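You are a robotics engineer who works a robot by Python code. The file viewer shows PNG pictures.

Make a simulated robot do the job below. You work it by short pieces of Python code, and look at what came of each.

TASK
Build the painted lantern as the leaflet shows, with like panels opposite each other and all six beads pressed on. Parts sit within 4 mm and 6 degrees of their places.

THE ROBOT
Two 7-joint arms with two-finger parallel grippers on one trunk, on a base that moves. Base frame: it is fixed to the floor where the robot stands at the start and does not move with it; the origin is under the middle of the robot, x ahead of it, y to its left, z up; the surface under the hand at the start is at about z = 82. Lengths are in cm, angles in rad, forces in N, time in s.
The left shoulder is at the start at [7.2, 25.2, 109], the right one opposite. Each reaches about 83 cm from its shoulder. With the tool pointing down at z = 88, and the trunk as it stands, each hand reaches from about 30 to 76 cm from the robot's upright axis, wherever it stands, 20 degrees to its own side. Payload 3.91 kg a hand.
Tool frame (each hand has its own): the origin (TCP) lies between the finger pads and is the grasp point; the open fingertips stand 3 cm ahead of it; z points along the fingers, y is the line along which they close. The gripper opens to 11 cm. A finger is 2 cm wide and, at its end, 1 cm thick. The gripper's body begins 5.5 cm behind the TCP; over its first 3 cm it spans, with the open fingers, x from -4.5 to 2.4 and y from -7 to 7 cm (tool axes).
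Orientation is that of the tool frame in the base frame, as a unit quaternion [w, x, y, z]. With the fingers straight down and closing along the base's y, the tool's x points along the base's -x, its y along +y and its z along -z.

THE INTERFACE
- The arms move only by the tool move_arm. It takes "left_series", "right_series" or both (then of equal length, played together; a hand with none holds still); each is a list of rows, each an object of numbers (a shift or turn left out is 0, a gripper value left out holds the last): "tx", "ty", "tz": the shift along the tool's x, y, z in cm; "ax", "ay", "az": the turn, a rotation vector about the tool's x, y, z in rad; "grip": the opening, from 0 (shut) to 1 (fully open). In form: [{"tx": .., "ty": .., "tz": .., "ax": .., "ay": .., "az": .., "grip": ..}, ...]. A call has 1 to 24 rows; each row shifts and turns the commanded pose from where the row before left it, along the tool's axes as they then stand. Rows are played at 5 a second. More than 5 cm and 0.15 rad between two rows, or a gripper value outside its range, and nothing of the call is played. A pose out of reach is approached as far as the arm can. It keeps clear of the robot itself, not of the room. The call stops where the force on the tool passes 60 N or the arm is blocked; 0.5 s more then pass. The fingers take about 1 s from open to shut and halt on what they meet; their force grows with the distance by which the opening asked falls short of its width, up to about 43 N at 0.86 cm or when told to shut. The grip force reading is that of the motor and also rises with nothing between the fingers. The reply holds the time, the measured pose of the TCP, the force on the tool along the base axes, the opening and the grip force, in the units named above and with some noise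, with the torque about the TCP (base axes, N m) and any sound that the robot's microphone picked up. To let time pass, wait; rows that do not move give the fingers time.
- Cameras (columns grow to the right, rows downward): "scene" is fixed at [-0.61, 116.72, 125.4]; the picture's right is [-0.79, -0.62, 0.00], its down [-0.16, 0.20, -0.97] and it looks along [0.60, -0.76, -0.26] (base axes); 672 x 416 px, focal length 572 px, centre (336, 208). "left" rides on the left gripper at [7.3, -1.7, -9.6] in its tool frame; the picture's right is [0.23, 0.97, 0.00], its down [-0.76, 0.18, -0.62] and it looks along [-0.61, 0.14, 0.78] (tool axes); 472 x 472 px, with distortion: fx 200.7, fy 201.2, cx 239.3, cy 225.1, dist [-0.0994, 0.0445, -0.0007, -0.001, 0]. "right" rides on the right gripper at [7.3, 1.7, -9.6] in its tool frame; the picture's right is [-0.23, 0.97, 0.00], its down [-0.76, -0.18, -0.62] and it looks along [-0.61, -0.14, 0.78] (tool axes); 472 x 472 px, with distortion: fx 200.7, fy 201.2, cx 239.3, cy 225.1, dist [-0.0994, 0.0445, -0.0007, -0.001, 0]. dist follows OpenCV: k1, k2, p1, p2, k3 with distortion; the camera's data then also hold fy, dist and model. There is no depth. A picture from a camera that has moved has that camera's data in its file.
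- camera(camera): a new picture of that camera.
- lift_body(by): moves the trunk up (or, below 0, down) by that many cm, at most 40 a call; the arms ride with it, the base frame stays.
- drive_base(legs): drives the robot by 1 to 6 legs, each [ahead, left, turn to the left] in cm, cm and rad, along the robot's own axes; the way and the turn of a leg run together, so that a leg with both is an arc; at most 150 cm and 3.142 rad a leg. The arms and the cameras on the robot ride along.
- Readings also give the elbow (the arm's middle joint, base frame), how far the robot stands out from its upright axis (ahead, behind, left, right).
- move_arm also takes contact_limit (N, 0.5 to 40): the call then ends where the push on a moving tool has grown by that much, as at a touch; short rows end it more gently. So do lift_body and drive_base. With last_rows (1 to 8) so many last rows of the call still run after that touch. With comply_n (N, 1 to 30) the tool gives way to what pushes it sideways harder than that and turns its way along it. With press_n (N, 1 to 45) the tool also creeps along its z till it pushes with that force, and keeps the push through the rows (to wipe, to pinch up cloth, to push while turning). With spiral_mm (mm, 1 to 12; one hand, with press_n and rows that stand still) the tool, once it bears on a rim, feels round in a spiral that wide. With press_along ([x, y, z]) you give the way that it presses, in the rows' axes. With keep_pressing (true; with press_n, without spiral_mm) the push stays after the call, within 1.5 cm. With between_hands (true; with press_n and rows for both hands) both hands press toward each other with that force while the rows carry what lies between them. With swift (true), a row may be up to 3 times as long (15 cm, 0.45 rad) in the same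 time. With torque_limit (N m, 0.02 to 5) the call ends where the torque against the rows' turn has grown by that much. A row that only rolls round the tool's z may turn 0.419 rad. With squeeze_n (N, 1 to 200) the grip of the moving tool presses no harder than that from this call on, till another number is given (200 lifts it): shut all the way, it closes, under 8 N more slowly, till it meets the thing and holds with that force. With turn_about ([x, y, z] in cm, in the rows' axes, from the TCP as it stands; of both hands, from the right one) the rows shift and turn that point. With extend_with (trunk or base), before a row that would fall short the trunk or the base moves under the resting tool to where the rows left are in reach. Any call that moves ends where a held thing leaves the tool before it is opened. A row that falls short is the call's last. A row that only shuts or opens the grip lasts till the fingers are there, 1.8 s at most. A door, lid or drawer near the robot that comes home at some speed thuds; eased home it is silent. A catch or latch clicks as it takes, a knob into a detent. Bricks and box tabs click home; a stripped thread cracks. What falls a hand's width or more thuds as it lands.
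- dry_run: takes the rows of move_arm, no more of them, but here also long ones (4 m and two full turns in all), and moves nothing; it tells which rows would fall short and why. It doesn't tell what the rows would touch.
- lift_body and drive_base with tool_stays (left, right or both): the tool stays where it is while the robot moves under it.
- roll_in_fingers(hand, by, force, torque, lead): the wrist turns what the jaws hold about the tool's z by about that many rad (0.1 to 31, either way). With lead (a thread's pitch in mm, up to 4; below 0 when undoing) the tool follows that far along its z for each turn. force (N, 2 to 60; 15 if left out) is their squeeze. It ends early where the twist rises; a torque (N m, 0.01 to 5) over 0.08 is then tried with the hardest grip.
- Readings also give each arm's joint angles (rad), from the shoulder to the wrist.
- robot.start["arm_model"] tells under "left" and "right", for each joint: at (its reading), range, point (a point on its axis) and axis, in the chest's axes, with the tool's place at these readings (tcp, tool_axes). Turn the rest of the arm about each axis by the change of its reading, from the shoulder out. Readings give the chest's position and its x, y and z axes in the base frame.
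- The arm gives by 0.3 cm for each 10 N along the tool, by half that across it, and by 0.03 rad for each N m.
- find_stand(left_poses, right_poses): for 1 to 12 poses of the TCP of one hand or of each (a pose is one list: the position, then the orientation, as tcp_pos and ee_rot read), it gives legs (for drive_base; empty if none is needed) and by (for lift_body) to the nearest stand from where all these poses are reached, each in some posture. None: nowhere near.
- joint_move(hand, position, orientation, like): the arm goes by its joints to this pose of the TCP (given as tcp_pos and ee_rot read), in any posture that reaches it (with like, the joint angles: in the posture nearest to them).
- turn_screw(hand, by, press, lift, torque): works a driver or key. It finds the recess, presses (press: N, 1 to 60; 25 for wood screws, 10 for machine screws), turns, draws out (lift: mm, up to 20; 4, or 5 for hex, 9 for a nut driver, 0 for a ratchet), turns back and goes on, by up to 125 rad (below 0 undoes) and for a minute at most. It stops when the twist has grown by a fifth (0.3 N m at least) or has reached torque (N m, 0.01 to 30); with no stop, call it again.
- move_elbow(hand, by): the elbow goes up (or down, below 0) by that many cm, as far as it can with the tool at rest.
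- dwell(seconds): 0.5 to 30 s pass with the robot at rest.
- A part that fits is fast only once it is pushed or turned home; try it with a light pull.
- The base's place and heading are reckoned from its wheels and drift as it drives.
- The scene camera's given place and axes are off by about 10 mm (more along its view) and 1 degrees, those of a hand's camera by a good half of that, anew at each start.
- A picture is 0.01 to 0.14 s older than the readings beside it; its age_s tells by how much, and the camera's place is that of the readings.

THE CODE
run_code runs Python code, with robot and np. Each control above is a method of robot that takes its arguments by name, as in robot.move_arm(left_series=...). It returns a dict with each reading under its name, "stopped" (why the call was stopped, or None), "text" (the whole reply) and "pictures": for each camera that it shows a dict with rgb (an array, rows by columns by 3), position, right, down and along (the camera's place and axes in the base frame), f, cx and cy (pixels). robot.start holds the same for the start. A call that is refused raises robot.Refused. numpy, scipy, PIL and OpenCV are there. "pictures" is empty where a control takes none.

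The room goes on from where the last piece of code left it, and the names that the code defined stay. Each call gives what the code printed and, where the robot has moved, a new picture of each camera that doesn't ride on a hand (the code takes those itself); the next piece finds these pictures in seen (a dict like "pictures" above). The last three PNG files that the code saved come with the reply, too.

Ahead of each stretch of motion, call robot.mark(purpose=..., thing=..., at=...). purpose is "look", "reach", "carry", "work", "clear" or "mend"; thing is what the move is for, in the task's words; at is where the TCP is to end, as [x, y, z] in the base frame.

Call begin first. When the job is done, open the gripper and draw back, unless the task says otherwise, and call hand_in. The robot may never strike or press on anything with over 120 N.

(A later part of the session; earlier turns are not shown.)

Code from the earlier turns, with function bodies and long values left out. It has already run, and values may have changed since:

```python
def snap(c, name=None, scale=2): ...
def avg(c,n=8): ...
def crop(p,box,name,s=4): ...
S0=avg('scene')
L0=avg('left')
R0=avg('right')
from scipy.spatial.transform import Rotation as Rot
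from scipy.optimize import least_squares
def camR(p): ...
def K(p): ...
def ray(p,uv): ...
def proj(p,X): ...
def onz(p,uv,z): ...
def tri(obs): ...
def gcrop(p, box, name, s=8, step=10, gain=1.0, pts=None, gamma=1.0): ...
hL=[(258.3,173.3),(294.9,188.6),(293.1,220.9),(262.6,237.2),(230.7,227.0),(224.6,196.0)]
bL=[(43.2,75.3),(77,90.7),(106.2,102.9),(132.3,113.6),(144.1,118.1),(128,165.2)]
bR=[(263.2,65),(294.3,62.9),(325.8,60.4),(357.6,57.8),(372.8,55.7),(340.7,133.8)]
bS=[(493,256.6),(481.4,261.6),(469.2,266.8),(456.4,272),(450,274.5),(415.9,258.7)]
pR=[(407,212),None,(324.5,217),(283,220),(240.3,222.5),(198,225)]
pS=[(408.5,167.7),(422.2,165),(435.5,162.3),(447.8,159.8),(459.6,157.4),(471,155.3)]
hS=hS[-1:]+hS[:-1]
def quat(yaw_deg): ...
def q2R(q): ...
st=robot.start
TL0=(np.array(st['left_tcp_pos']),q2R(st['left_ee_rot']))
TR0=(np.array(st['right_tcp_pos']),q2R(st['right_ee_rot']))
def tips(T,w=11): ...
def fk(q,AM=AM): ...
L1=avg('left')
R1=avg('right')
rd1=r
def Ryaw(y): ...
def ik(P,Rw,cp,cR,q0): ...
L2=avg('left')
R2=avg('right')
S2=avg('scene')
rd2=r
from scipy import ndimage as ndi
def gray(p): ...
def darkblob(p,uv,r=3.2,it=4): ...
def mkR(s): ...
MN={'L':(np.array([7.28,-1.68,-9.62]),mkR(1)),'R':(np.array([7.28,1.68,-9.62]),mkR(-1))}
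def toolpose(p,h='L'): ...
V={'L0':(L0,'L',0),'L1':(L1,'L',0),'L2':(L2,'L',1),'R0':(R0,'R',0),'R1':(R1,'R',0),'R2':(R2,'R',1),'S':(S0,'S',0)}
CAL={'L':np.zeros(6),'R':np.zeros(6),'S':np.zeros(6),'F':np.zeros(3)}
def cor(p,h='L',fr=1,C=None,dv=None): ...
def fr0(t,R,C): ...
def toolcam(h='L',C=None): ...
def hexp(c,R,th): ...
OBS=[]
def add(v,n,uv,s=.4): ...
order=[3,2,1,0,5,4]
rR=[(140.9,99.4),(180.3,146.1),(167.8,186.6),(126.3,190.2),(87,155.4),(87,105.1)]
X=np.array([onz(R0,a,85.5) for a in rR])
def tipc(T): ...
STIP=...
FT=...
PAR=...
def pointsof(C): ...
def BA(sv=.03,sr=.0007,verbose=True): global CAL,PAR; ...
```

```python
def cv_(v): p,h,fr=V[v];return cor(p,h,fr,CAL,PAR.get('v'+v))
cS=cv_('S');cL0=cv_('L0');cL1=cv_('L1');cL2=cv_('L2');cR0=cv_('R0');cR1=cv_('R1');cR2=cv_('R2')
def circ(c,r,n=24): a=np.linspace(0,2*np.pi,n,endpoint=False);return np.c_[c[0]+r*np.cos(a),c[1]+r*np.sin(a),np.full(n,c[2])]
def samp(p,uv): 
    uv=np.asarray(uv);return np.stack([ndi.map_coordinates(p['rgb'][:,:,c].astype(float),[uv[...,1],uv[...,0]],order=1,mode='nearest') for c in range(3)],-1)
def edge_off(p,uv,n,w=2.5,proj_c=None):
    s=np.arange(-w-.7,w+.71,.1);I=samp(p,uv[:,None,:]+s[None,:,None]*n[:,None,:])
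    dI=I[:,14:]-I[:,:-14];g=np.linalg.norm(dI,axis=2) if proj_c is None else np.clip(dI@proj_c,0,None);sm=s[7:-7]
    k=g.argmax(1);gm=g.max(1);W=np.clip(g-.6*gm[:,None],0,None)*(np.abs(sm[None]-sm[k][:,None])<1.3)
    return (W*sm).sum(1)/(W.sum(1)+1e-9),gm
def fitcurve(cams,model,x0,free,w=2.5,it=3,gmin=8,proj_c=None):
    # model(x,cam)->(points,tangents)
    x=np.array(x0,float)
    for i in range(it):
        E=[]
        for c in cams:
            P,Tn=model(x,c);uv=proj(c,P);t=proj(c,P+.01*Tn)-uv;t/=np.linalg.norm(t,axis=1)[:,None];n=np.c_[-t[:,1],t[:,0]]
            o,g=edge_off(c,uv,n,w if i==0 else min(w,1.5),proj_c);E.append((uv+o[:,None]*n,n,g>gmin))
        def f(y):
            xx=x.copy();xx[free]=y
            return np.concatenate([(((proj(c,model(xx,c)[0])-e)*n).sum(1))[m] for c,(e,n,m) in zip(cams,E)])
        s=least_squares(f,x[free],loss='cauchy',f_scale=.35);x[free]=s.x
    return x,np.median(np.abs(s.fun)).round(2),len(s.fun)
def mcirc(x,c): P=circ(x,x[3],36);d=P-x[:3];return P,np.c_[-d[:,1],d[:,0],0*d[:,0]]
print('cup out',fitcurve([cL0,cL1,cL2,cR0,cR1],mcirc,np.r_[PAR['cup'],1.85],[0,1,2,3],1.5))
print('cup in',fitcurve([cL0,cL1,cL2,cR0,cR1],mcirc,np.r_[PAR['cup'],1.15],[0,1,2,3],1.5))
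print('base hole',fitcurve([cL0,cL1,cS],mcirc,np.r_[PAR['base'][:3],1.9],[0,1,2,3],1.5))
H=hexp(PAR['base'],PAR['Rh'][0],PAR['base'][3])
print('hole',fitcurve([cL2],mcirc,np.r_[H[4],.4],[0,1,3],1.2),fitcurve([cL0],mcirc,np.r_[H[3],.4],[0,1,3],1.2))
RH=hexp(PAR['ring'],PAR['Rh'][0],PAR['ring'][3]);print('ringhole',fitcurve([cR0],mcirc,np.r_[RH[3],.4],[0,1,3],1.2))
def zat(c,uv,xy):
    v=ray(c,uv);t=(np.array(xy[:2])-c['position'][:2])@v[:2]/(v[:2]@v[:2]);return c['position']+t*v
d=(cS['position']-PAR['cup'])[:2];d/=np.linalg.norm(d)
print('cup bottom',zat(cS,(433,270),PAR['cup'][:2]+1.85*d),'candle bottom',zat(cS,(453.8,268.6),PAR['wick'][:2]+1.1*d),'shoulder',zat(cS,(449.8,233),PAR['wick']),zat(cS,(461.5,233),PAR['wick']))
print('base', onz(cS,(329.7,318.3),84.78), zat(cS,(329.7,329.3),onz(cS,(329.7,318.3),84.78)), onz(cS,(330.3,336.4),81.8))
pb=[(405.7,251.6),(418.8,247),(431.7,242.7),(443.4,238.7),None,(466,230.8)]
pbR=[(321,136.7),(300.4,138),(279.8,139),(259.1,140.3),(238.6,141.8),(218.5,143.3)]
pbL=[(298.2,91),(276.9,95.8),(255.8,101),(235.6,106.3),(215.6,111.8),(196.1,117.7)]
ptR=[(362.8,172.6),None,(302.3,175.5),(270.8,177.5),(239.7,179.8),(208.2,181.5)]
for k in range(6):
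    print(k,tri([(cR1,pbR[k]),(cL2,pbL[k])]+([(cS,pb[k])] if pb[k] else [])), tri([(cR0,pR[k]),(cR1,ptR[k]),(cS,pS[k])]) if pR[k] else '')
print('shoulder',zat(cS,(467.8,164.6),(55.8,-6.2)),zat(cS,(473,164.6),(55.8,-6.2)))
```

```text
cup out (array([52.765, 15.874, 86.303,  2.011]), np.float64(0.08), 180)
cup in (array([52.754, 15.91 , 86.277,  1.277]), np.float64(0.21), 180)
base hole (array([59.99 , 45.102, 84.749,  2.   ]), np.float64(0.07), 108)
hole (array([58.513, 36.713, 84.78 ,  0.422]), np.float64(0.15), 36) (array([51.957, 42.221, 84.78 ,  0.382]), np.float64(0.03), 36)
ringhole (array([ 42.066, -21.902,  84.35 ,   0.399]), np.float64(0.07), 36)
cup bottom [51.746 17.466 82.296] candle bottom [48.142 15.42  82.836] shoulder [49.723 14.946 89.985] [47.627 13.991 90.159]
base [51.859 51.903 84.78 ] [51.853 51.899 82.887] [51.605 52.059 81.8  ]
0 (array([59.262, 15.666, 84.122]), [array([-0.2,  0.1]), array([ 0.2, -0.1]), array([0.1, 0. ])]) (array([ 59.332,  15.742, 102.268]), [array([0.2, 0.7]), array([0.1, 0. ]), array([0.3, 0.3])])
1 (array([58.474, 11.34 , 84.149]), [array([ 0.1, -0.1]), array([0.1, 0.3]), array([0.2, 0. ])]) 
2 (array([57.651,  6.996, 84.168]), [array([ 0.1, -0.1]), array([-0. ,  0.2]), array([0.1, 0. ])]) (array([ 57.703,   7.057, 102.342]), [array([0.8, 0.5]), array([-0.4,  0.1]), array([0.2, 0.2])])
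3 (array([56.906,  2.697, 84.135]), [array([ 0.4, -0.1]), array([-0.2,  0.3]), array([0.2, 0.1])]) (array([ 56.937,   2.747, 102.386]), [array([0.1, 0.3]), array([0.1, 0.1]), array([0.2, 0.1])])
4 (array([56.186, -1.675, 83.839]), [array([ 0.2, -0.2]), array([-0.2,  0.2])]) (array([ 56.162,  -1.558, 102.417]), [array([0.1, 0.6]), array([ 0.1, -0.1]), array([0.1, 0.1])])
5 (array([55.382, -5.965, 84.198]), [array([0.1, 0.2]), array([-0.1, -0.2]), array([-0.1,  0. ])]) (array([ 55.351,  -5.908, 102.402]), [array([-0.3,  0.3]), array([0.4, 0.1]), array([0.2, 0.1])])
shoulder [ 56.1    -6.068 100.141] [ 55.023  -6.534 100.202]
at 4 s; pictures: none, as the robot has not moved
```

```python
ST={'grip':11.0}
def now(): return toolpose(snap('left'))
def yawof(R): return np.degrees(np.arctan2(-R[0,1],R[1,1]))
def tiltof(R): return np.array([R[0,2],R[1,2]])
def plan(wps,start=None,v=4.0,w=.13,blend=4,ease=True,grip=None,gspan=(0,.7)):
    # wps: list of (pos, yaw_deg or R)
    t0,R0_=start or now();P=[t0];Rs=[R0_]
    for p,y in wps: P.append(np.array(p,float));Rs.append(Rs[-1] if y is None else (Ryaw(y) if np.isscalar(y) else y))
    Y=[np.radians(yawof(R0_))]
    for R in Rs[1:]: a=np.radians(yawof(R));Y.append(Y[-1]+(a-Y[-1]+np.pi)%(2*np.pi)-np.pi)
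    k=v/w
    X=np.array([np.r_[p,k*y,k*Rot.from_matrix(R@Ryaw(np.degrees(y)).T).as_rotvec()] for p,y,R in zip(P,Y,Rs)])
    pts=[X[0]]
    for i in range(1,len(X)-1):
        a=X[i-1]-X[i];b=X[i+1]-X[i];la=np.linalg.norm(a[:3])+1e-9;lb=np.linalg.norm(b[:3])+1e-9
        bl=blend[i-1] if np.ndim(blend) else blend
        A=X[i]+a*min(bl/la,.5);B=X[i]+b*min(bl/lb,.5)
        for s in np.linspace(0,1,12): pts.append((1-s)**2*A+2*s*(1-s)*X[i]+s*s*B)
    pts.append(X[-1]);pts=np.array(pts);d=np.diff(pts,axis=0)
    L=np.r_[0,np.cumsum(np.maximum(np.linalg.norm(d[:,:3],axis=1),np.linalg.norm(d[:,3:],axis=1))+1e-9)]
    n=1
    while True:
        sp=np.array([min(1,.35*(i+1),.3*(n-i)) if ease else 1 for i in range(n)])
        if sp.sum()*v>=L[-1]: break
        n+=1
    if 24<n:
        sp2=np.array([min(1,.4*(i+1),.35*(24-i)) for i in range(24)]);m=L[-1]/sp2.sum()
        if m<4.9 and m/k<.148 and v>3: sp=sp2
    s=np.cumsum(sp)/sp.sum()*L[-1];Q=np.array([np.interp(s,L,pts[:,j]) for j in range(7)]).T
    rows=[];t,R=t0,R0_;g0=ST['grip']
    for i,x in enumerate(Q):
        Rn=Rot.from_rotvec(x[4:]/k).as_matrix()@Ryaw(np.degrees(x[3]/k));dt=R.T@(x[:3]-t);dr=Rot.from_matrix(R.T@Rn).as_rotvec()
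        row=dict(zip(('tx','ty','tz','ax','ay','az'),map(float,np.r_[dt,dr])))
        if grip is not None and s[i]/L[-1]>=gspan[0]: row['grip']=float(grip/11)
        rows.append(row);t,R=x[:3],Rn
    return rows
LOG=[]
def rep(r,tag=''):
    global RD;RD=r;t,R=now();LOG.append((tag,t,R,r))
    print(tag,'pos',t.round(2),'yaw %.2f'%yawof(R),'tilt',tiltof(R).round(4).tolist(),'F',r['left_wrist_force'],'M',r['left_ft_torque'],'w',r['left_gripper_width'],r['left_grip_force'],'stop:',r['stopped'])
    std={'stopped','text','t','pictures','trunk travel left (down, up)','robot x, y, heading','stands out','chest position','chest axes'}|{h+k for h in('left_','right_') for k in('tcp_pos','ee_rot','wrist_force','ft_torque','gripper_width','grip_force','joint angles','elbow')}
    ex={k:v for k,v in r.items() if k not in std and not k.startswith('right')}
    if ex: print('    ',ex)
    return r
def go(wps,grip=None,tag='',v=4.0,w=.13,blend=4,ease=True,gspan=(0,.7),check=True,extra=[],**kw):
    rows=plan(wps,None,v,w,blend,ease,grip,gspan)+extra
    if check:
        d=robot.dry_run(left_series=rows[:24])
        if any('short' in k and 'row' in str(d[k]) for k in d if k!='text'): raise Exception(d['text'])
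    for i in range(0,len(rows),24):
        r=robot.move_arm(left_series=rows[i:i+24],**kw)
        if r['stopped']: break
    if grip is not None: ST['grip']=grip
    return rep(r,tag)
def dry(wps,start=None):
    t,R=start or now();rows=[]
    for p,y in wps:
        Rn=Ryaw(y);p=np.array(p,float);rows.append(dict(zip(('tx','ty','tz','ax','ay','az'),map(float,np.r_[R.T@(p-t),Rot.from_matrix(R.T@Rn).as_rotvec()]))));t,R=p,Rn
    return robot.dry_run(left_series=rows)['text']
print(dry([([52.7,15.9,110],-10),([52.7,15.9,87.8],-10),([52.7,15.9,93],-10),([54,28,93],-10),([60,45.1,93],-10),([60,45.1,88],-10),([48.7,14.5,98],-10),([48.7,14.5,90],-10),([55.4,-6,108],-10),([55.4,-6,99],-10),([68,48,111],-10),([68,48,99],-10),([53.5,50.6,111],-10),([53.5,50.6,99],-10)]))
print(dry([([66,-6,121],-100),([66,-6,99],-100),([66,-6,121],-100),([67.3,44,121],-100),([64.7,51,121],-40),([64.7,51,99],-40),([57.3,52,121],20),([52.4,46.5,121],-100),([54.7,-13.4,100],-40),([54.7,-13.4,86],-40)]))
print(dry([([46.8,20,86],-100),([44,5,86],-10),([56.5,16,86],-10),([46.8,20,100],-100)]))
```

```text
every row is in reach
every row is in reach
every row is in reach
at 4 s; pictures: scene
```

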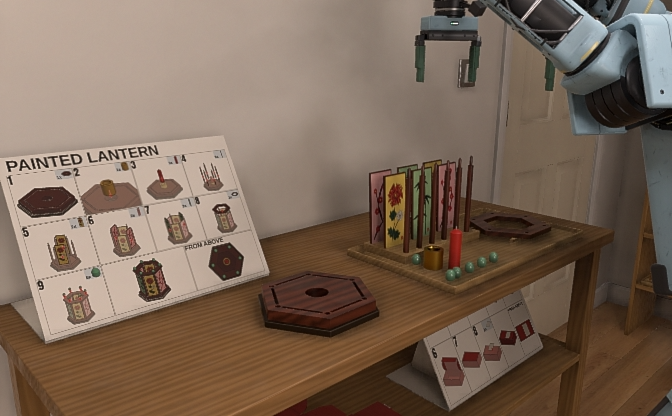

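```python
robot.mark(purpose='reach',thing='brass cup',at=[52.75,15.88,87.8])
go([([52.7,15.9,110],-10),([52.7,15.9,95],-10)],grip=5.6,blend=6,tag='above cup')
L3=avg('left',4);S3=avg('scene',4);V['L3']=(L3,'L',1)
c=cor(L3);print(fitcurve([c],mcirc,[52.76,15.88,86.3,2.0],[0,1,3]),RD['left_joint angles'],RD['left_elbow'],RD['chest position'])
gcrop(L3,(0,0,472,300),'a.png',3,step=20,pts=proj(c,np.array(list(pointsof(PAR).values()))))
```

```text
above cup pos [52.74 15.99 94.98] yaw -10.19 tilt [-0.0026, 0.0029] F [0.1, 1.3, -0.2] M [0.0, 0.03, -0.01] w 5.63 0.0 stop: None
     {"left joints allow a turn about the tool's z of": [4.014, -1.92]}
(array([52.801, 16.103, 86.3  ,  2.004]), np.float64(0.12), 36) [0.634, 1.758, -0.597, 2.255, 1.518, -1.223, 1.089] [41.1, 42.46, 124.46] [3.47, -2.13, 120.31]
at 7 s; pictures: scene, a.png
```

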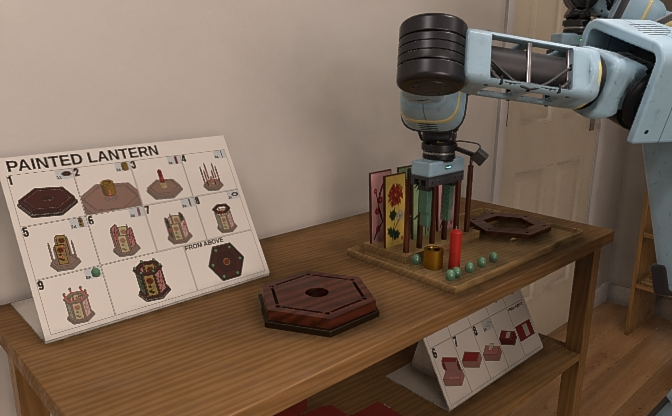

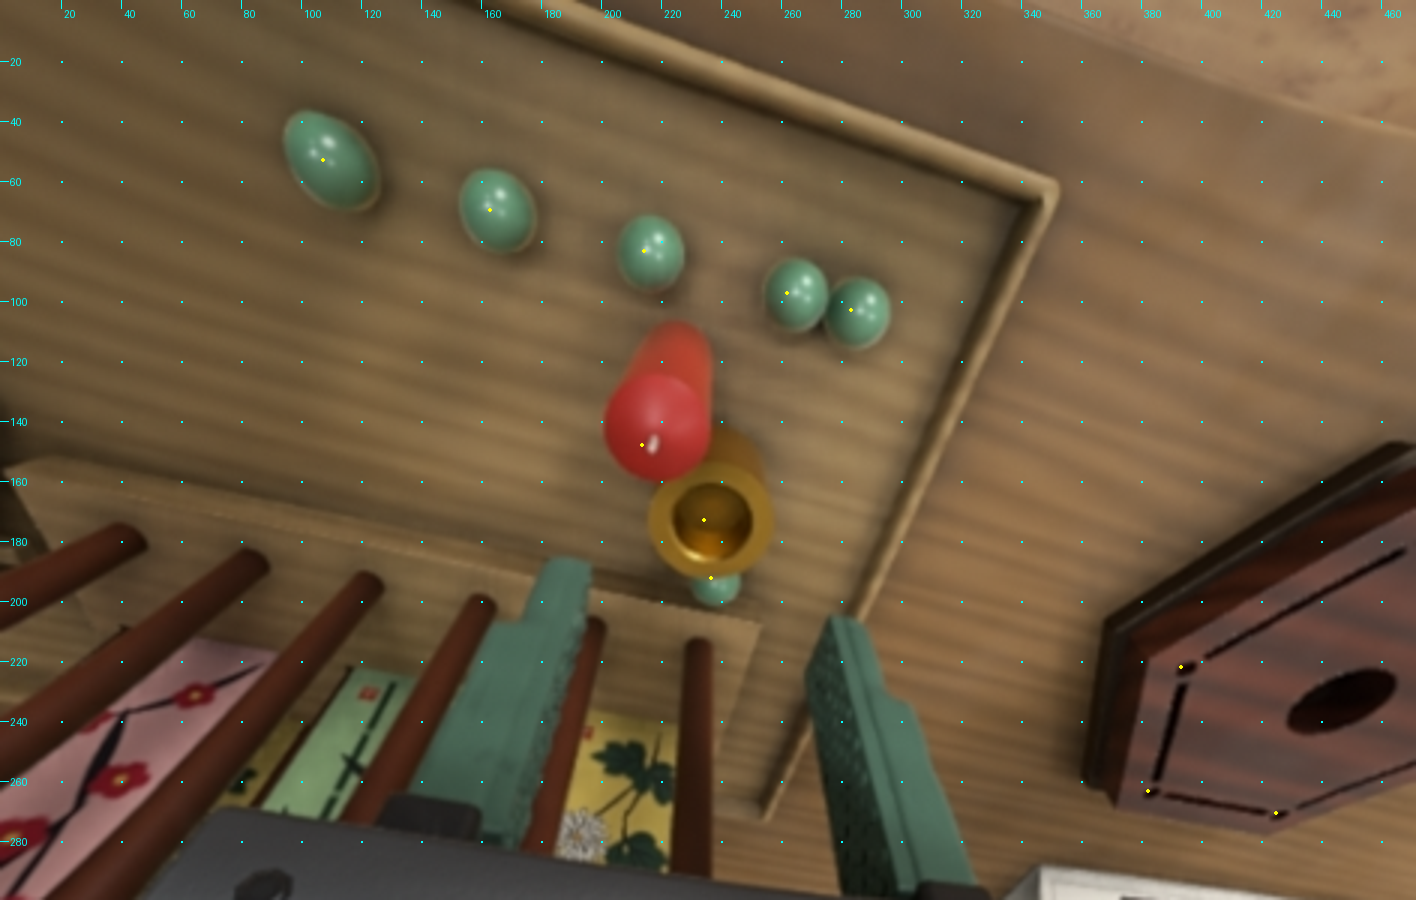

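```python
def mell(x,c,n=32):
    S=np.array([x[3],x[3],x[4]]);o=(c['position']-x[:3])/S;d=np.linalg.norm(o);o/=d
    a=np.cross(o,[0.3,1,0.01]);a/=np.linalg.norm(a);b=np.cross(o,a);t=np.linspace(0,2*np.pi,n,endpoint=False)[:,None]
    return x[:3]+S*(o/d+np.sqrt(1-1/d**2)*(a*np.cos(t)+b*np.sin(t))),S*(-a*np.sin(t)+b*np.cos(t))
def chroma(c,f):
    q=dict(c);a=c['rgb'].astype(float);g=f(a);q['rgb']=np.stack([g]*3,-1);return q
greenness=lambda a:(a[...,1]-a[...,0])
c=cor(L3)
for k in range(5):
    x0=np.r_[PAR['b%d'%k]+[.04,.22],PAR['bz'],.9,1.1]
    x,e,n=fitcurve([c],mell,x0,[0,1,3]);x2,e2,n=fitcurve([chroma(c,greenness)],mell,x0,[0,1,3]);print(k,x,e,x2,e2,PAR['b%d'%k])
    add('L3','b%d'%k,proj(c,(x[:3]+x2[:3])/2)[0],.5)
add('L3','cup',proj(c,[52.801,16.103,86.3])[0],.3);add('L3','wick',(216.8,149),.7)
for k,uv in [(4,(394.7,222.3)),(5,(383.3,263.7)),(0,(425.6,271))]: add('L3','h%d'%k,darkblob(L3,uv,3.6),.25)
BA(sv=.06,sr=.0015)
```

```text
0 [44.239  5.289 83.295  1.046  1.1  ] 0.36 [44.194  5.233 83.295  0.92   1.1  ] 0.16 [44.137  5.031]
1 [45.032  9.584 83.295  1.025  1.1  ] 0.33 [44.957  9.563 83.295  0.904  1.1  ] 0.07 [44.926  9.366]
2 [45.774 13.912 83.295  0.958  1.1  ] 0.2 [45.718 13.911 83.295  0.897  1.1  ] 0.19 [45.691 13.699]
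3 [46.577 18.311 83.295  0.958  1.1  ] 0.12 [46.496 18.294 83.295  0.881  1.1  ] 0.17 [46.473 18.012]
4 [46.92  20.239 83.295  0.999  1.1  ] 0.21 [46.854 20.281 83.295  0.898  1.1  ] 0.11 [46.799 20.036]
cost 83.91370022290305 210
L [0.7888, 0.0228, 0.4039, -0.0031, -0.011, -0.0123] [0.05, 0.049, 0.096, 0.002, 0.002, 0.002]
R [-0.253, 0.193, 0.7998, -0.0046, -0.0071, 0.0003] [0.057, 0.046, 0.095, 0.002, 0.003, 0.002]
S [2.6479, 0.1759, -0.5671, -0.0035, 0.0047, -0.0225] [0.332, 0.241, 0.186, 0.001, 0.002, 0.002]
F [-0.018, 0.1295, -0.0179] [0.069, 0.11, 0.002]
base [59.9783, 45.2319, 84.8561, 20.0305] [0.112, 0.104, 0.114, 0.152]
ring [50.0812, -18.9218, 84.3442, 19.7904] [0.079, 0.081, 0.125, 0.137]
Rh [8.5166] [0.019]
fw [0.9482, 2.9714] [0.023, 0.08]
bz [83.3413] [0.113]
cup [52.6937, 15.9985, 86.3963] [0.071, 0.072, 0.118]
wick [48.7078, 14.5744, 91.5457] [0.068, 0.073, 0.122]
b0 [44.1609, 5.1717] [0.065, 0.074]
b1 [44.9417, 9.495] [0.067, 0.073]
b2 [45.6983, 13.8276] [0.07, 0.076]
b3 [46.481, 18.1637] [0.074, 0.079]
b4 [46.812, 20.1671] [0.076, 0.08]
b5 [56.5102, 16.3976] [0.079, 0.081]
vL0 [-0.0147, -0.0113, 0.0547, -0.0002, -0.0001, -0.0003] 
vL1 [0.0669, -0.0002, 0.0498, 0.0002, -0.0015, 0.0002] 
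vL2 [0.001, 0.0725, 0.0035, 0.0017, -0.0001, 0.0004] 
vR0 [0.0082, 0.026, 0.0905, 0.0001, -0.0001, 0.0004] 
vR1 [-0.0212, -0.004, -0.0401, -0.0002, 0.0004, -0.0004] 
vR2 [0.0174, -0.0065, 0.0157, -0.0001, -0.0005, -0.0002] 
vL3 [-0.0366, -0.0918, -0.0135, -0.0011, 0.0005, -0.0001] 
L0 0.12 0.28; L1 0.13 0.25; L2 0.19 0.6; R0 0.14 0.32; R1 0.15 0.4; R2 0.11 0.22; S 0.17 0.51; L3 0.14 0.37; st 0.39 0.79; fL 0.64 0.97; fR 0.38 0.53;
at 7 s; pictures: none, as the robot has not moved
```

```python
def grip(w,tag='grip',**kw):
    r=robot.move_arm(left_series=[{'grip':w/11}],**kw);ST['grip']=w;return rep(r,tag)
go([([52.78,16.08,87.9],-10)],tag='at cup',v=2.5)
grip(0,squeeze_n=200)
G=avg('left',3);gcrop(G,(150,120,330,280),'a.png',5)
```

```text
at cup pos [52.87 15.92 87.85] yaw -9.51 tilt [0.002, -0.0054] F [-0.9, -0.4, 0.1] M [-0.02, 0.0, 0.03] w 5.63 0.0 stop: None
     {"left joints allow a turn about the tool's z of": [4.014, -1.745]}
grip pos [52.86 15.92 87.85] yaw -9.51 tilt [0.0023, -0.0053] F [0.4, 0.4, -0.1] M [0.01, 0.0, -0.02] w 3.76 42.9 stop: None
     {'left_mean force': [0.23, 0.04, 0.04], "left joints allow a turn about the tool's z of": [4.014, -1.745]}
at 9 s; pictures: scene, a.png
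```

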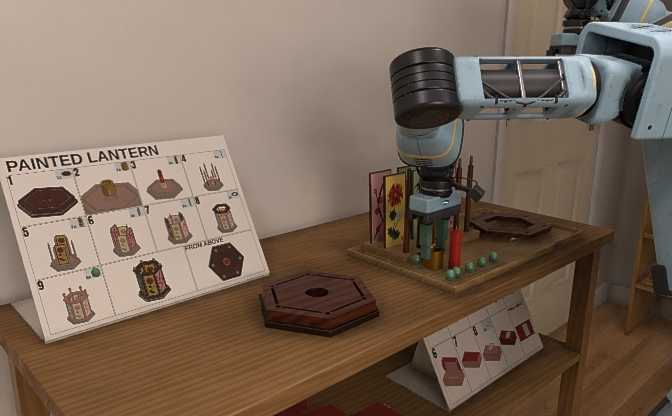

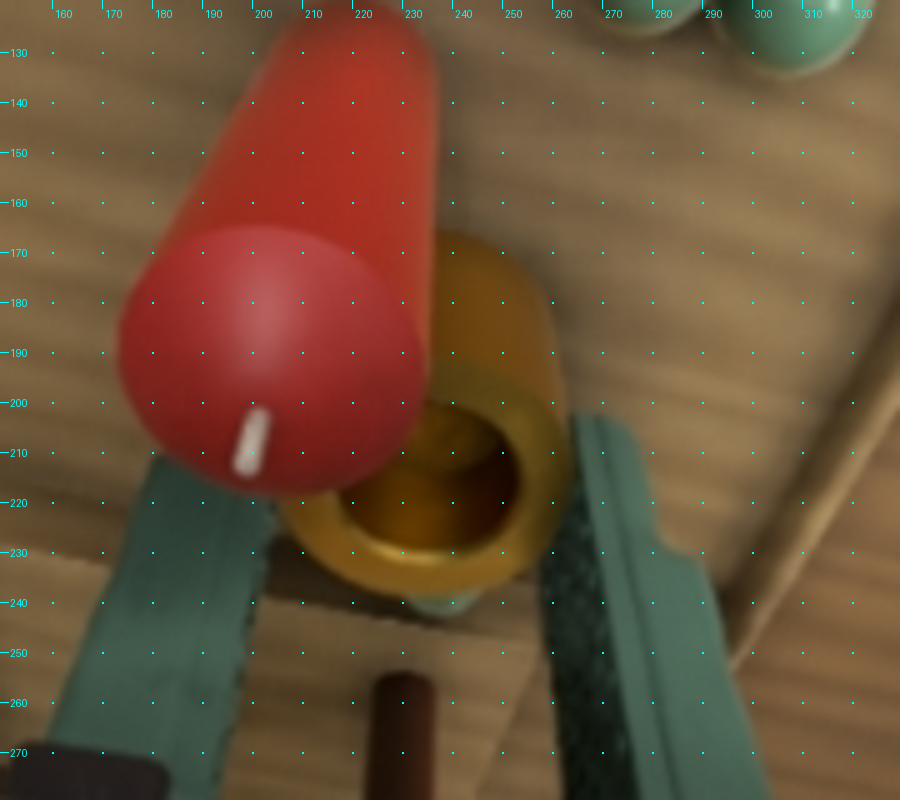

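```python
def compose(T,rows):
    t,R=T
    for r in rows: t=t+R@[r.get(k,0) for k in('tx','ty','tz')];R=R@Rot.from_rotvec([r.get(k,0) for k in('ax','ay','az')]).as_matrix()
    return t,R
ST['cmd']=now()
def mv(rows,**kw):
    r=robot.move_arm(left_series=rows,**kw)
    if r['stopped'] or 'press_n' in kw or 'comply_n' in kw: ST['cmd']=now()
    else: ST['cmd']=compose(ST['cmd'],rows)
    for x in rows:
        if 'grip' in x: ST['grip']=x['grip']*11
    return r
def go(wps,grip=None,tag='',v=4.0,w=.13,blend=4,ease=True,gspan=(0,.7),check=True,extra=[],frm='meas',**kw):
    rows=plan(wps,ST['cmd'] if frm=='cmd' else None,v,w,blend,ease,grip,gspan)+extra
    if check:
        d=robot.dry_run(left_series=rows[:24])
        if 'every row is in reach' not in d['text']: raise Exception(d['text'])
    if len(rows)>24: print('rows',len(rows))
    for i in range(0,len(rows),24):
        r=mv(rows[i:i+24],**kw)
        if r['stopped']: break
    rep(r,tag);t,R=now();print('     meas-cmd',(t-ST['cmd'][0]).round(2),Rot.from_matrix(R@ST['cmd'][1].T).as_rotvec().round(4).tolist())
    return r
import re
_rep=rep
def rep(r,tag=''):
    r2={k:v for k,v in r.items() if 'joints allow' not in k};_rep(r2,tag);globals()['RD']=r;return r
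robot.mark(purpose='carry',thing='brass cup',at=[60,45.2,88.4])
go([([52.9,16.2,92.6],-10),([55,29,92.8],-10),([60,45.2,92.6],-10),([60,45.2,91.4],-10)],blend=[2,6,2],tag='over hole')
L4=avg('left',4);S4=avg('scene',4);V['L4']=(L4,'L',1);c=cor(L4)
gcrop(L4,(80,60,400,300),'a.png',4,step=20,pts=proj(c,np.r_[hexp(PAR['base'],8.52,PAR['base'][3]),circ(PAR['base'],2)]),gamma=.7)
gcrop(S4,(260,220,380,330),'b.png',8,gamma=.7)
```

```text
over hole pos [60.11 45.26 91.34] yaw -10.09 tilt [-0.0034, 0.0004] F [-0.4, -0.5, -0.5] M [-0.03, -0.01, -0.01] w 3.76 43.6 stop: None
     meas-cmd [ 0.11  0.06 -0.06] [0.0004, 0.0034, -0.0016]
at 12 s; pictures: scene, a.png, b.png
```

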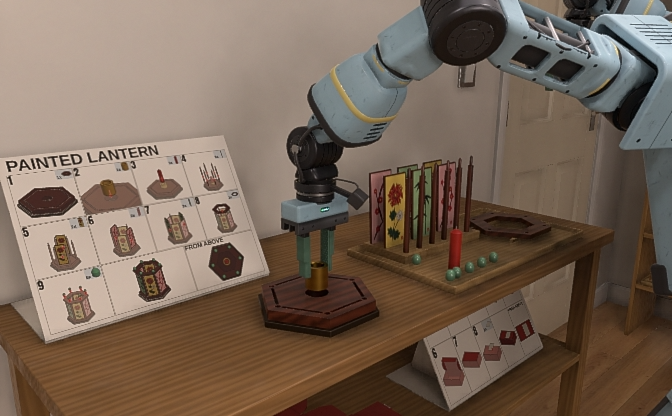

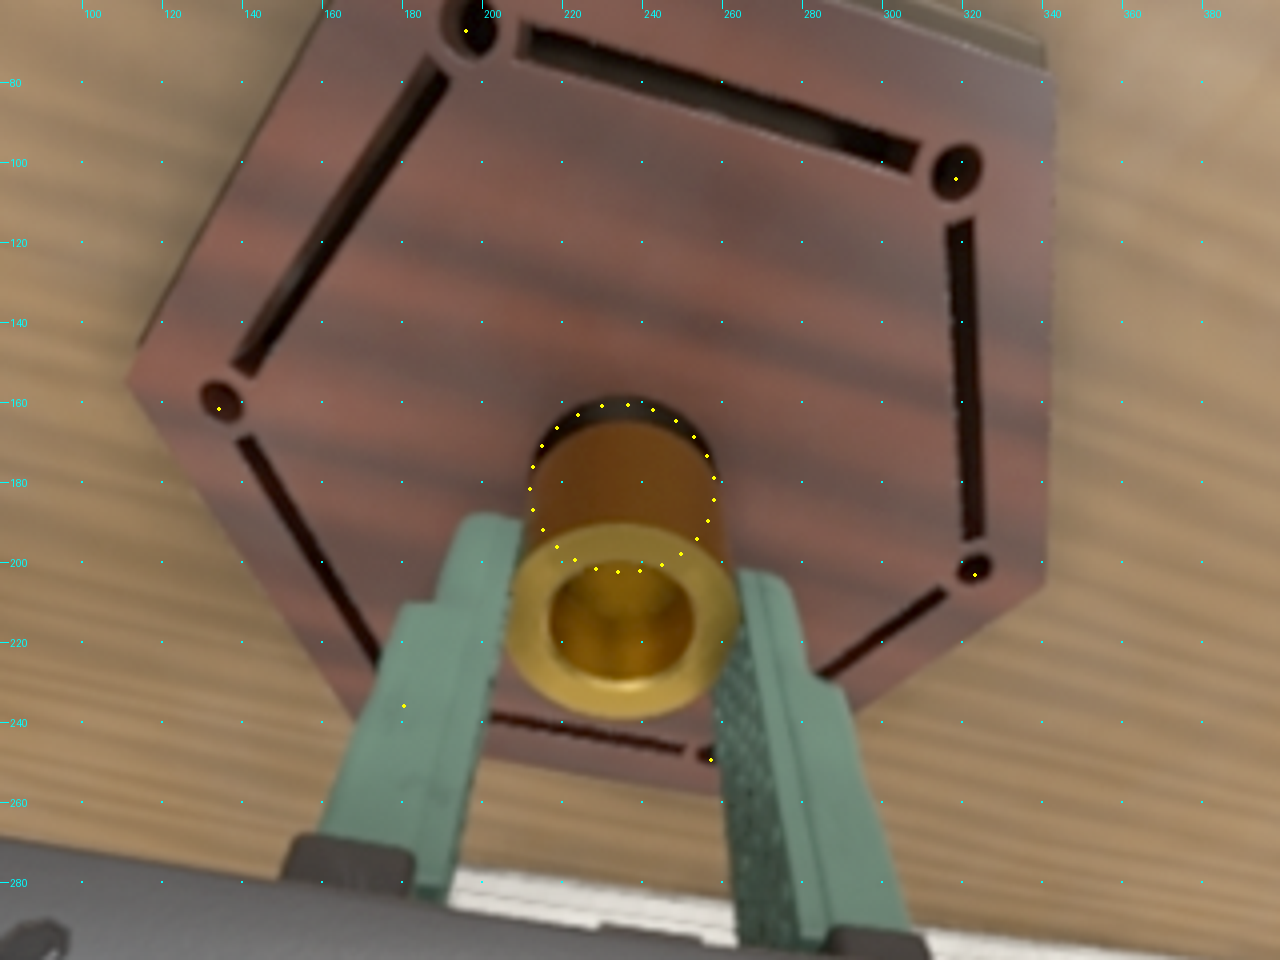

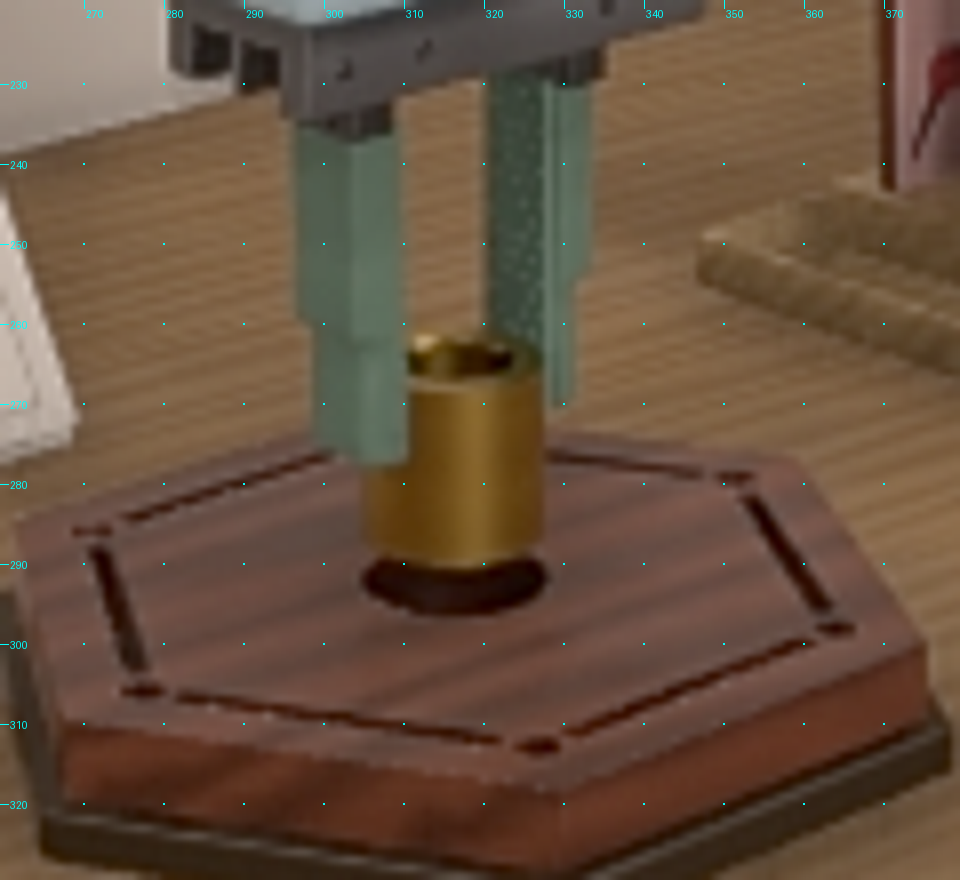

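```python
# base model: x,y,z,theta,Rh,rhole,apothem,halfwidth
def mbase(x,c):
    P=[];Tn=[]
    for k,h in enumerate(hexp(x,x[4],x[3])):
        p=circ(h,x[5],14);d=p-h;P.append(p);Tn.append(np.c_[-d[:,1],d[:,0],0*d[:,0]])
        a=np.radians(x[3]+60*k+30);n=np.array([np.cos(a),np.sin(a),0]);t=np.array([-n[1],n[0],0])
        for sg in(-1,1):
            s=np.linspace(-2.9,2.9,10)[:,None];P.append(x[:3]+n*(x[6]+sg*x[7])+s*t);Tn.append(np.tile(sg*t,(10,1)))
    return np.concatenate(P),np.concatenate(Tn)
def fitbase(c,x0,free=[0,1,2,3],w=3.5,show=None):
    x=np.array(x0,float)
    # coarse search on darkness contrast
    def edges(x):
        P,Tn=mbase(x,c);uv=proj(c,P);t=proj(c,P+.01*Tn)-uv;t/=np.linalg.norm(t,axis=1)[:,None];return P,uv,np.c_[-t[:,1],t[:,0]]
    best=None
    for dx in np.arange(-.45,.46,.075):
        for dy in np.arange(-.45,.46,.075):
            xx=x.copy();xx[:2]+=dx,dy;P,uv,n=edges(xx);s=np.clip(samp(c,uv+1.2*n)[:,0]-samp(c,uv-1.2*n)[:,0],-30,60).sum()
            if best is None or s>best[0]: best=(s,xx)
    x=best[1]
    for i in range(3):
        P,uv,n=edges(x);o,g=edge_off(c,uv,n,1.5,np.array([1.,0,0]));e=uv+o[:,None]*n
        A=samp(c,e+2*n);B=samp(c,e-1.5*n)
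        m=(g>8)&(A[:,0]>A[:,1]*1.05)&(A[:,2]>A[:,1]*.75)&(B[:,0]<A[:,0]*.75)&(uv.min(1)>4)&(uv[:,0]<c['rgb'].shape[1]-4)
        def f(y): xx=x.copy();xx[free]=y;return ((proj(c,mbase(xx,c)[0])-e)*n).sum(1)[m]
        s=least_squares(f,x[free],loss='cauchy',f_scale=.35);x[free]=s.x
    if show: gcrop(c,(0,0,472,330),show,3,step=20,pts=e[m],gamma=.7)
    return x,np.median(np.abs(s.fun)).round(2),int(m.sum())
BASE=np.r_[PAR['base'],8.517,.4,7.376,.25]
xb,e,n=fitbase(c,BASE,[0,1,2,3,5,6,7],show='a.png');print(xb,e,n)
xc,e,n=fitcurve([c],mcirc,[60.05,45.25,89.85,2.0],[0,1,2]);print(xc,e)
print(fitcurve([c],mcirc,[60.05,45.25,89.85,2.0],[0,1,3]))
def marc(a0,a1):
    def m(x,c): a=np.radians(np.linspace(a0,a1,20));return np.c_[x[0]+x[3]*np.cos(a),x[1]+x[3]*np.sin(a),x[2]+0*a],np.c_[-np.sin(a),np.cos(a),0*a]
    return m
print('cup bottom',fitcurve([c],marc(130,230),[60.05,45.25,85.85,2.0],[0,1]))
print('hole',fitcurve([c],marc(125,235),np.r_[xb[:3],2.0],[3]))
```

```text
[59.89  45.253 84.745 19.941  8.517  0.452  7.376  0.265] 0.14 169
[59.922 45.283 89.825  2.   ] 0.12
(array([59.903, 45.283, 89.85 ,  1.995]), np.float64(0.12), 36)
cup bottom (array([59.925, 45.298, 85.85 ,  2.   ]), np.float64(0.08), 20)
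hole (array([59.89 , 45.253, 84.745,  2.061]), np.float64(0.1), 20)
at 12 s; pictures: a.png
```

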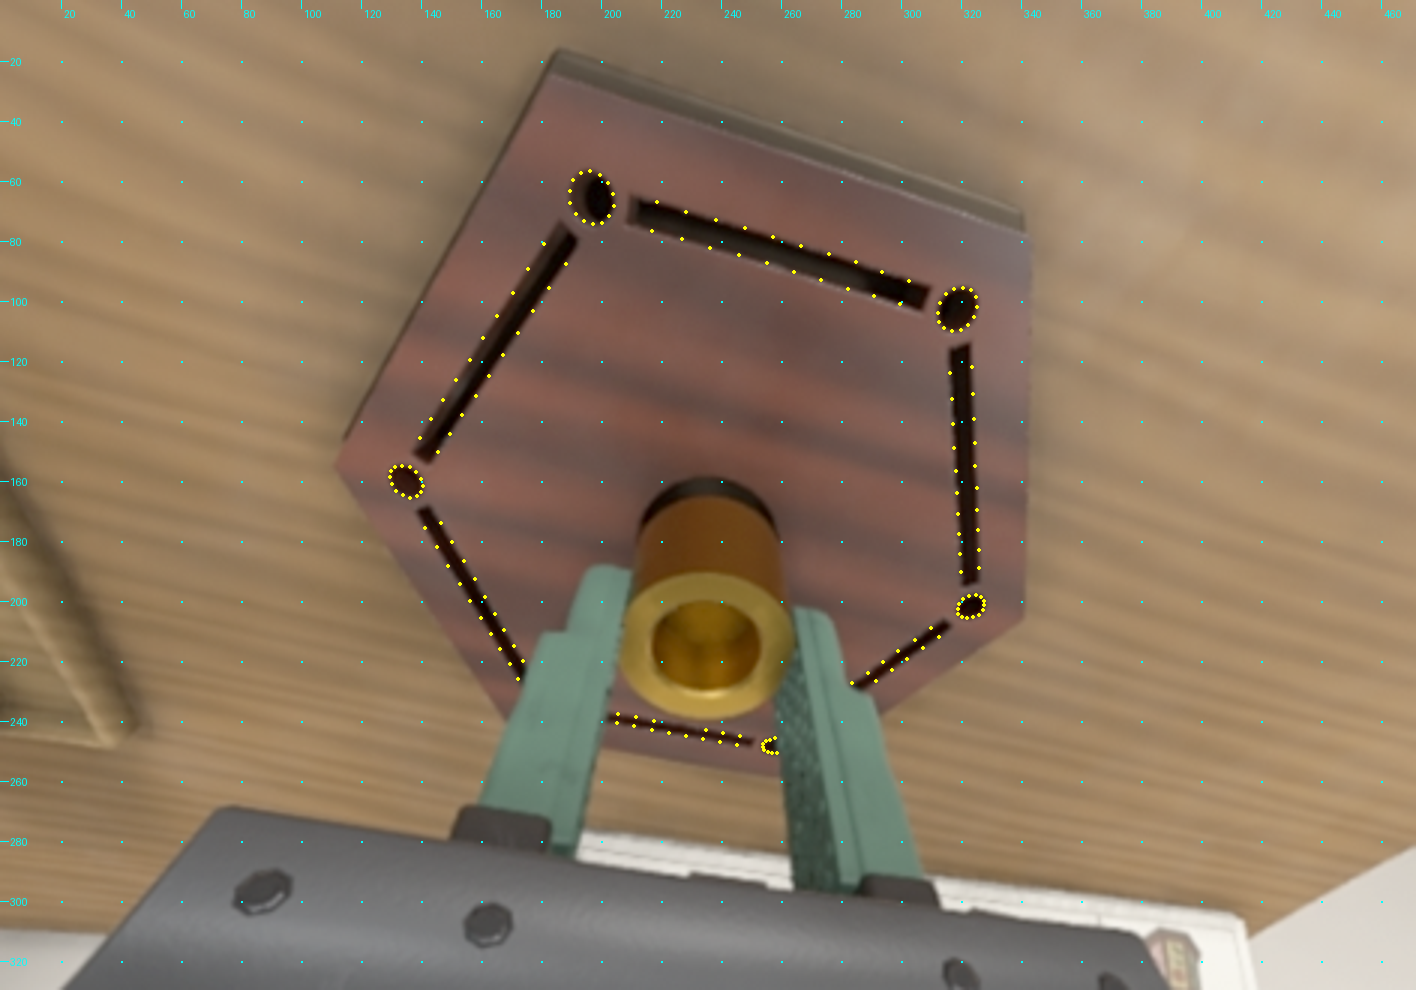

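```python
BASE[5:]=.45,7.376,.265
for k,h in enumerate(hexp(xb,xb[4],xb[3])): add('L4','h%d'%k,proj(c,h)[0],.2)
def rel(ds,tag='',rot=None,**kw):
    t,R=now();rows=[dict(zip(('tx','ty','tz'),map(float,R.T@np.array(d,float)))) for d in ds]
    if rot is not None: rows[0].update(dict(zip(('ax','ay','az'),map(float,R.T@np.array(rot,float)))))
    r=mv(rows,**kw);return rep(r,tag)
rel([[-.03,-.04,-.6],[0,0,-.4],[0,0,-.3],[0,0,-.4],[0,0,-.5],[0,0,-.5],[0,0,-.3],[0,0,-.2],[0,0,-.2]],'insert',contact_limit=10)
print(RD['text'])
```

```text
insert pos [60.03 45.22 88.52] yaw -10.15 tilt [-0.0024, 0.0031] F [1.0, 0.5, 0.1] M [-0.02, -0.06, 0.0] w 3.76 43.3 stop: stopped in row 9 (left hand): the force on the tool changed by as much as was asked; the commanded pose now lies on the row's line, as far along as the tool got
     {'stopped in row 9 (left hand)': "the force on the tool changed by as much as was asked; the commanded pose now lies on the row's line, as far along as the tool got"}
t: 14.3
left_tcp_pos: [60.05, 45.05, 88.72]
left_ee_rot: [-0.001, 0.088, 0.996, 0.001]
left_wrist_force: [1.0, 0.5, 0.1]
left_ft_torque: [-0.02, -0.06, 0.0]
left_gripper_width: 3.76
left_grip_force: 43.3
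left_joint angles: [0.819, 1.936, -1.346, 1.536, 2.07, -0.798, -0.086]
left_elbow: [36.98, 44.55, 127.99]
right_tcp_pos: [41.92, -31.19, 119.55]
right_ee_rot: [-0.001, 0.321, 0.947, 0.001]
right_wrist_force: [0.0, 0.6, 0.5]
right_ft_torque: [0.03, 0.02, -0.01]
right_gripper_width: 10.99
right_grip_force: 0.1
right_joint angles: [2.131, 0.08, -1.276, 1.21, -1.475, 1.932, -1.963]
right_elbow: [15.45, -42.94, 127.28]
left joints allow a turn about the tool's z of: [2.967, -3.491]
trunk travel left (down, up): [-45.4, 6.1]
robot x, y, heading: [1.57, -0.53, -0.655]
stands out: [55.6, 28.0, 77.9, 32.4]
chest position: [3.46, -2.14, 120.31]
chest axes: [[0.7465, -0.5704, -0.3427], [0.6072, 0.7946, 0.0002], [0.2722, -0.2082, 0.9395]]
stopped in row 9 (left hand): the force on the tool changed by as much as was asked; the commanded pose now lies on the row's line, as far along as the tool got
at 14 s; pictures: scene
```

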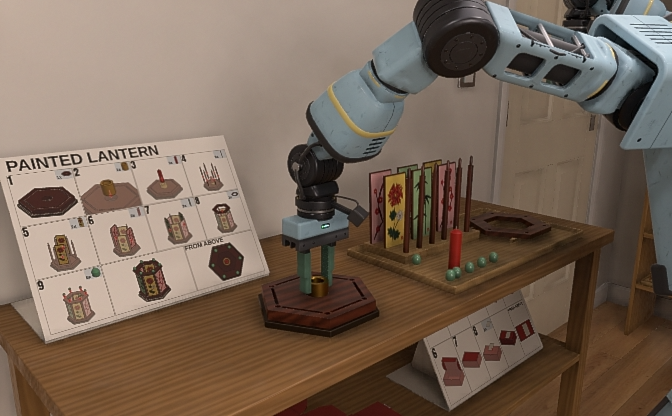

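```python
robot.mark(purpose='work',thing='brass cup (press home)',at=[60,45.2,88.3])
r=mv([{}]*5,press_n=18);rep(r,'press')
G=avg('left',3);c=cor(G)
xb,e,n=fitbase(c,BASE);print(xb,e,n)
xc,e,n=fitcurve([c],mcirc,[59.9,45.25,now()[0][2]-1.5,2.0],[0,1,2]);print(xc,e,xc[:3]-xb[:3])
```

```text
press pos [60.05 45.09 88.56] yaw -10.17 tilt [0.0021, -0.0016] F [-3.0, 0.2, 17.9] M [-0.2, 0.09, -0.02] w 3.76 43.0 stop: None
     {'left_mean force': [-2.14, -0.1, 13.36]}
[59.867 45.165 84.831 19.778  8.517  0.45   7.376  0.265] 0.16 170
[59.836 45.117 87.108  2.   ] 0.14 [-0.032 -0.048  2.277]
at 16 s; pictures: scene
```

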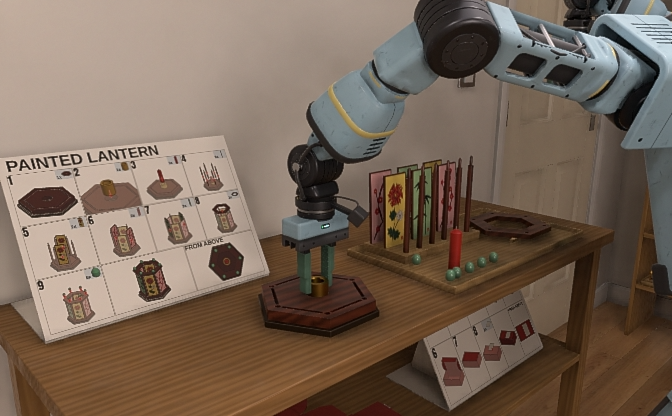

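```python
cS=cv_('S')
d=(cS['position']-PAR['base'][:3])[:2];d/=np.linalg.norm(d);xy=PAR['base'][:2]+2*d
print(zat(cS,(316.3,267.8),xy),zat(cS,(316.3,290.7),xy))
r=mv([{}]*6,press_n=35);rep(r,'press')
G=avg('left',3);c=cor(G)
xb,e,n=fitbase(c,BASE);print(xb,e,n)
xc,e,n=fitcurve([c],mcirc,[59.9,45.2,now()[0][2]-1.5,2.0],[0,1,2]);print(xc,e,xc[:3]-xb[:3])
```

```text
[58.734 46.798 90.06 ] [58.744 46.806 85.911]
press pos [59.98 45.02 88.47] yaw -10.08 tilt [0.0029, 0.0006] F [-3.9, -1.9, 34.3] M [-0.18, 0.27, 0.02] w 3.76 42.6 stop: None
     {'left_mean force': [-3.86, -1.66, 30.96]}
[59.778 45.073 84.759 19.765  8.517  0.45   7.376  0.265] 0.18 170
[59.765 45.047 87.028  2.   ] 0.12 [-0.014 -0.026  2.269]
at 17 s; pictures: scene
```

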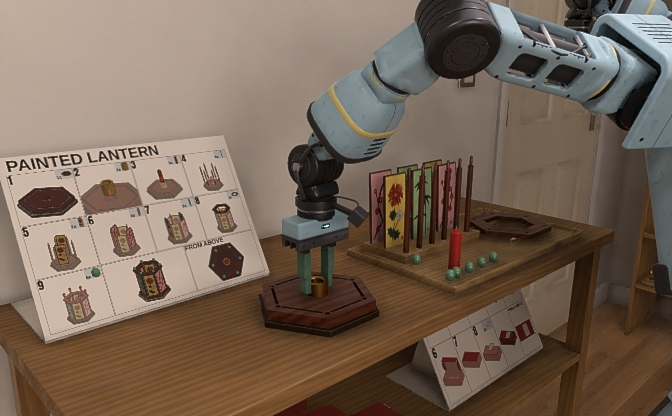

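```python
rel([[0,0,.25],[0,0,0],[0,0,0]],'ease')
G=avg('left',3);c=cor(G)
xb,e,n=fitbase(c,BASE);print(xb,e,n)
xc,e,n=fitcurve([c],mcirc,[59.9,45.2,now()[0][2]-1.5,2.0],[0,1,2]);print(xc,e,xc[:3]-xb[:3])
```

```text
ease pos [59.99 45.02 88.47] yaw -10.09 tilt [0.0035, 0.0011] F [-2.8, -0.7, 28.7] M [-0.11, 0.18, -0.03] w 3.76 43.1 stop: None
     {'left_mean force': [-1.75, -0.72, 27.78]}
[59.78  45.077 84.751 19.778  8.517  0.45   7.376  0.265] 0.17 170
[59.772 45.053 87.022  2.   ] 0.15 [-0.009 -0.024  2.272]
at 18 s; pictures: scene
```

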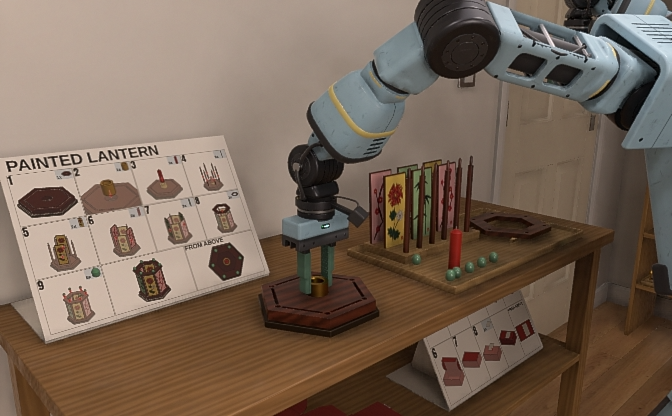

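```python
rel([[0,0,.6],[0,0,.35],[0,0,.15],[0,0,0],[0,0,0],[0,0,0]],'pull')
G=avg('left',3);c=cor(G)
xb,e,n=fitbase(c,BASE);print(xb,e,n)
xc,e,n=fitcurve([c],mcirc,[59.9,45.2,now()[0][2]-1.5,2.0],[0,1,2]);print(xc,e,xc[:3]-xb[:3])
```

```text
pull pos [60.05 45.19 88.52] yaw -10.21 tilt [0.0012, 0.0008] F [-0.6, 0.8, 5.6] M [-0.05, -0.03, 0.01] w 3.76 43.1 stop: None
     {'left_mean force': [-0.83, 0.24, 5.51]}
[59.834 45.248 84.792 19.748  8.517  0.45   7.376  0.265] 0.18 170
[59.847 45.224 87.064  2.   ] 0.13 [ 0.013 -0.024  2.272]
at 19 s; pictures: scene
```

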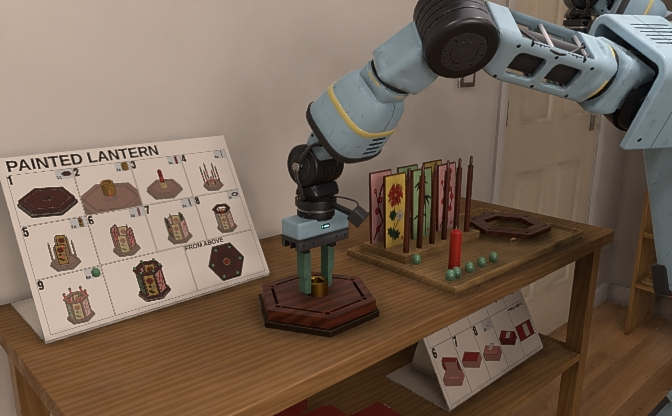

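```python
rel([[0,0,.25],[0,0,.2],[0,0,0],[0,0,0],[0,0,0]],'pull')
G=avg('left',3);c=cor(G)
xb,e,n=fitbase(c,BASE);print(xb,e,n)
xc,e,n=fitcurve([c],mcirc,[59.9,45.2,now()[0][2]-1.5,2.0],[0,1,2]);print(xc,e,xc[:3]-xb[:3])
```

```text
pull pos [60.16 45.15 88.68] yaw -10.12 tilt [-0.0035, 0.0007] F [-0.1, -0.5, -1.2] M [-0.04, 0.01, -0.02] w 3.76 43.0 stop: None
     {'left_mean force': [-0.13, 0.26, -1.1]}
[59.942 45.223 84.754 19.86   8.517  0.45   7.376  0.265] 0.19 170
[59.963 45.182 87.201  2.   ] 0.1 [ 0.021 -0.041  2.447]
at 20 s; pictures: scene
```

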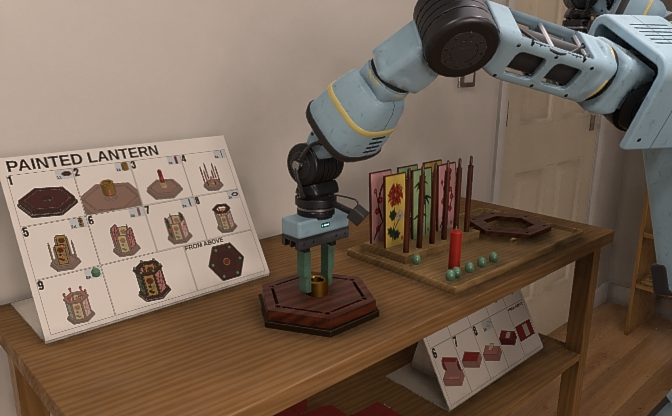

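```python
rel([[0,0,-.25],[0,0,-.15],[0,0,0]],'seat')
robot.mark(purpose='clear',thing='brass cup',at=[60,45.2,95])
grip(5.0,'open')
robot.mark(purpose='reach',thing='candle',at=[48.7,14.6,90.3])
go([([60,45.2,97],-10),([50,28,98],-10),([48.75,14.65,98],-10),([48.75,14.65,95.5],-10)],blend=[4,6,2],tag='above candle',grip=4.4,gspan=(.3,1))
L5=avg('left',4);S5=avg('scene',4);c=cor(L5)
gcrop(L5,(130,100,350,260),'a.png',5,pts=proj(c,np.r_[circ([48.72,14.62,90.1],1.2),circ([48.72,14.62,82.3],1.2),[PAR['wick']]]))
gcrop(S5,(260,220,380,330),'b.png',8,gamma=.7)
```

```text
seat pos [60.08 44.98 88.52] yaw -10.19 tilt [-0.0011, 0.0017] F [-1.3, 0.3, 5.0] M [-0.03, -0.09, -0.02] w 3.76 43.2 stop: None
open pos [60.09 44.97 88.52] yaw -10.21 tilt [-0.0029, 0.0013] F [-0.3, 0.8, 0.2] M [0.01, -0.02, -0.02] w 5.01 0.0 stop: None
     {'left_mean force': [-0.32, 0.09, 0.32]}
above candle pos [48.58 14.76 95.26] yaw -10.09 tilt [-0.0006, 0.0037] F [-0.7, 0.1, -0.2] M [0.01, -0.03, 0.02] w 4.46 0.1 stop: None
     meas-cmd [-0.09  0.09 -1.55] [0.0045, 0.0064, -0.0039]
at 25 s; pictures: scene, a.png, b.png
```

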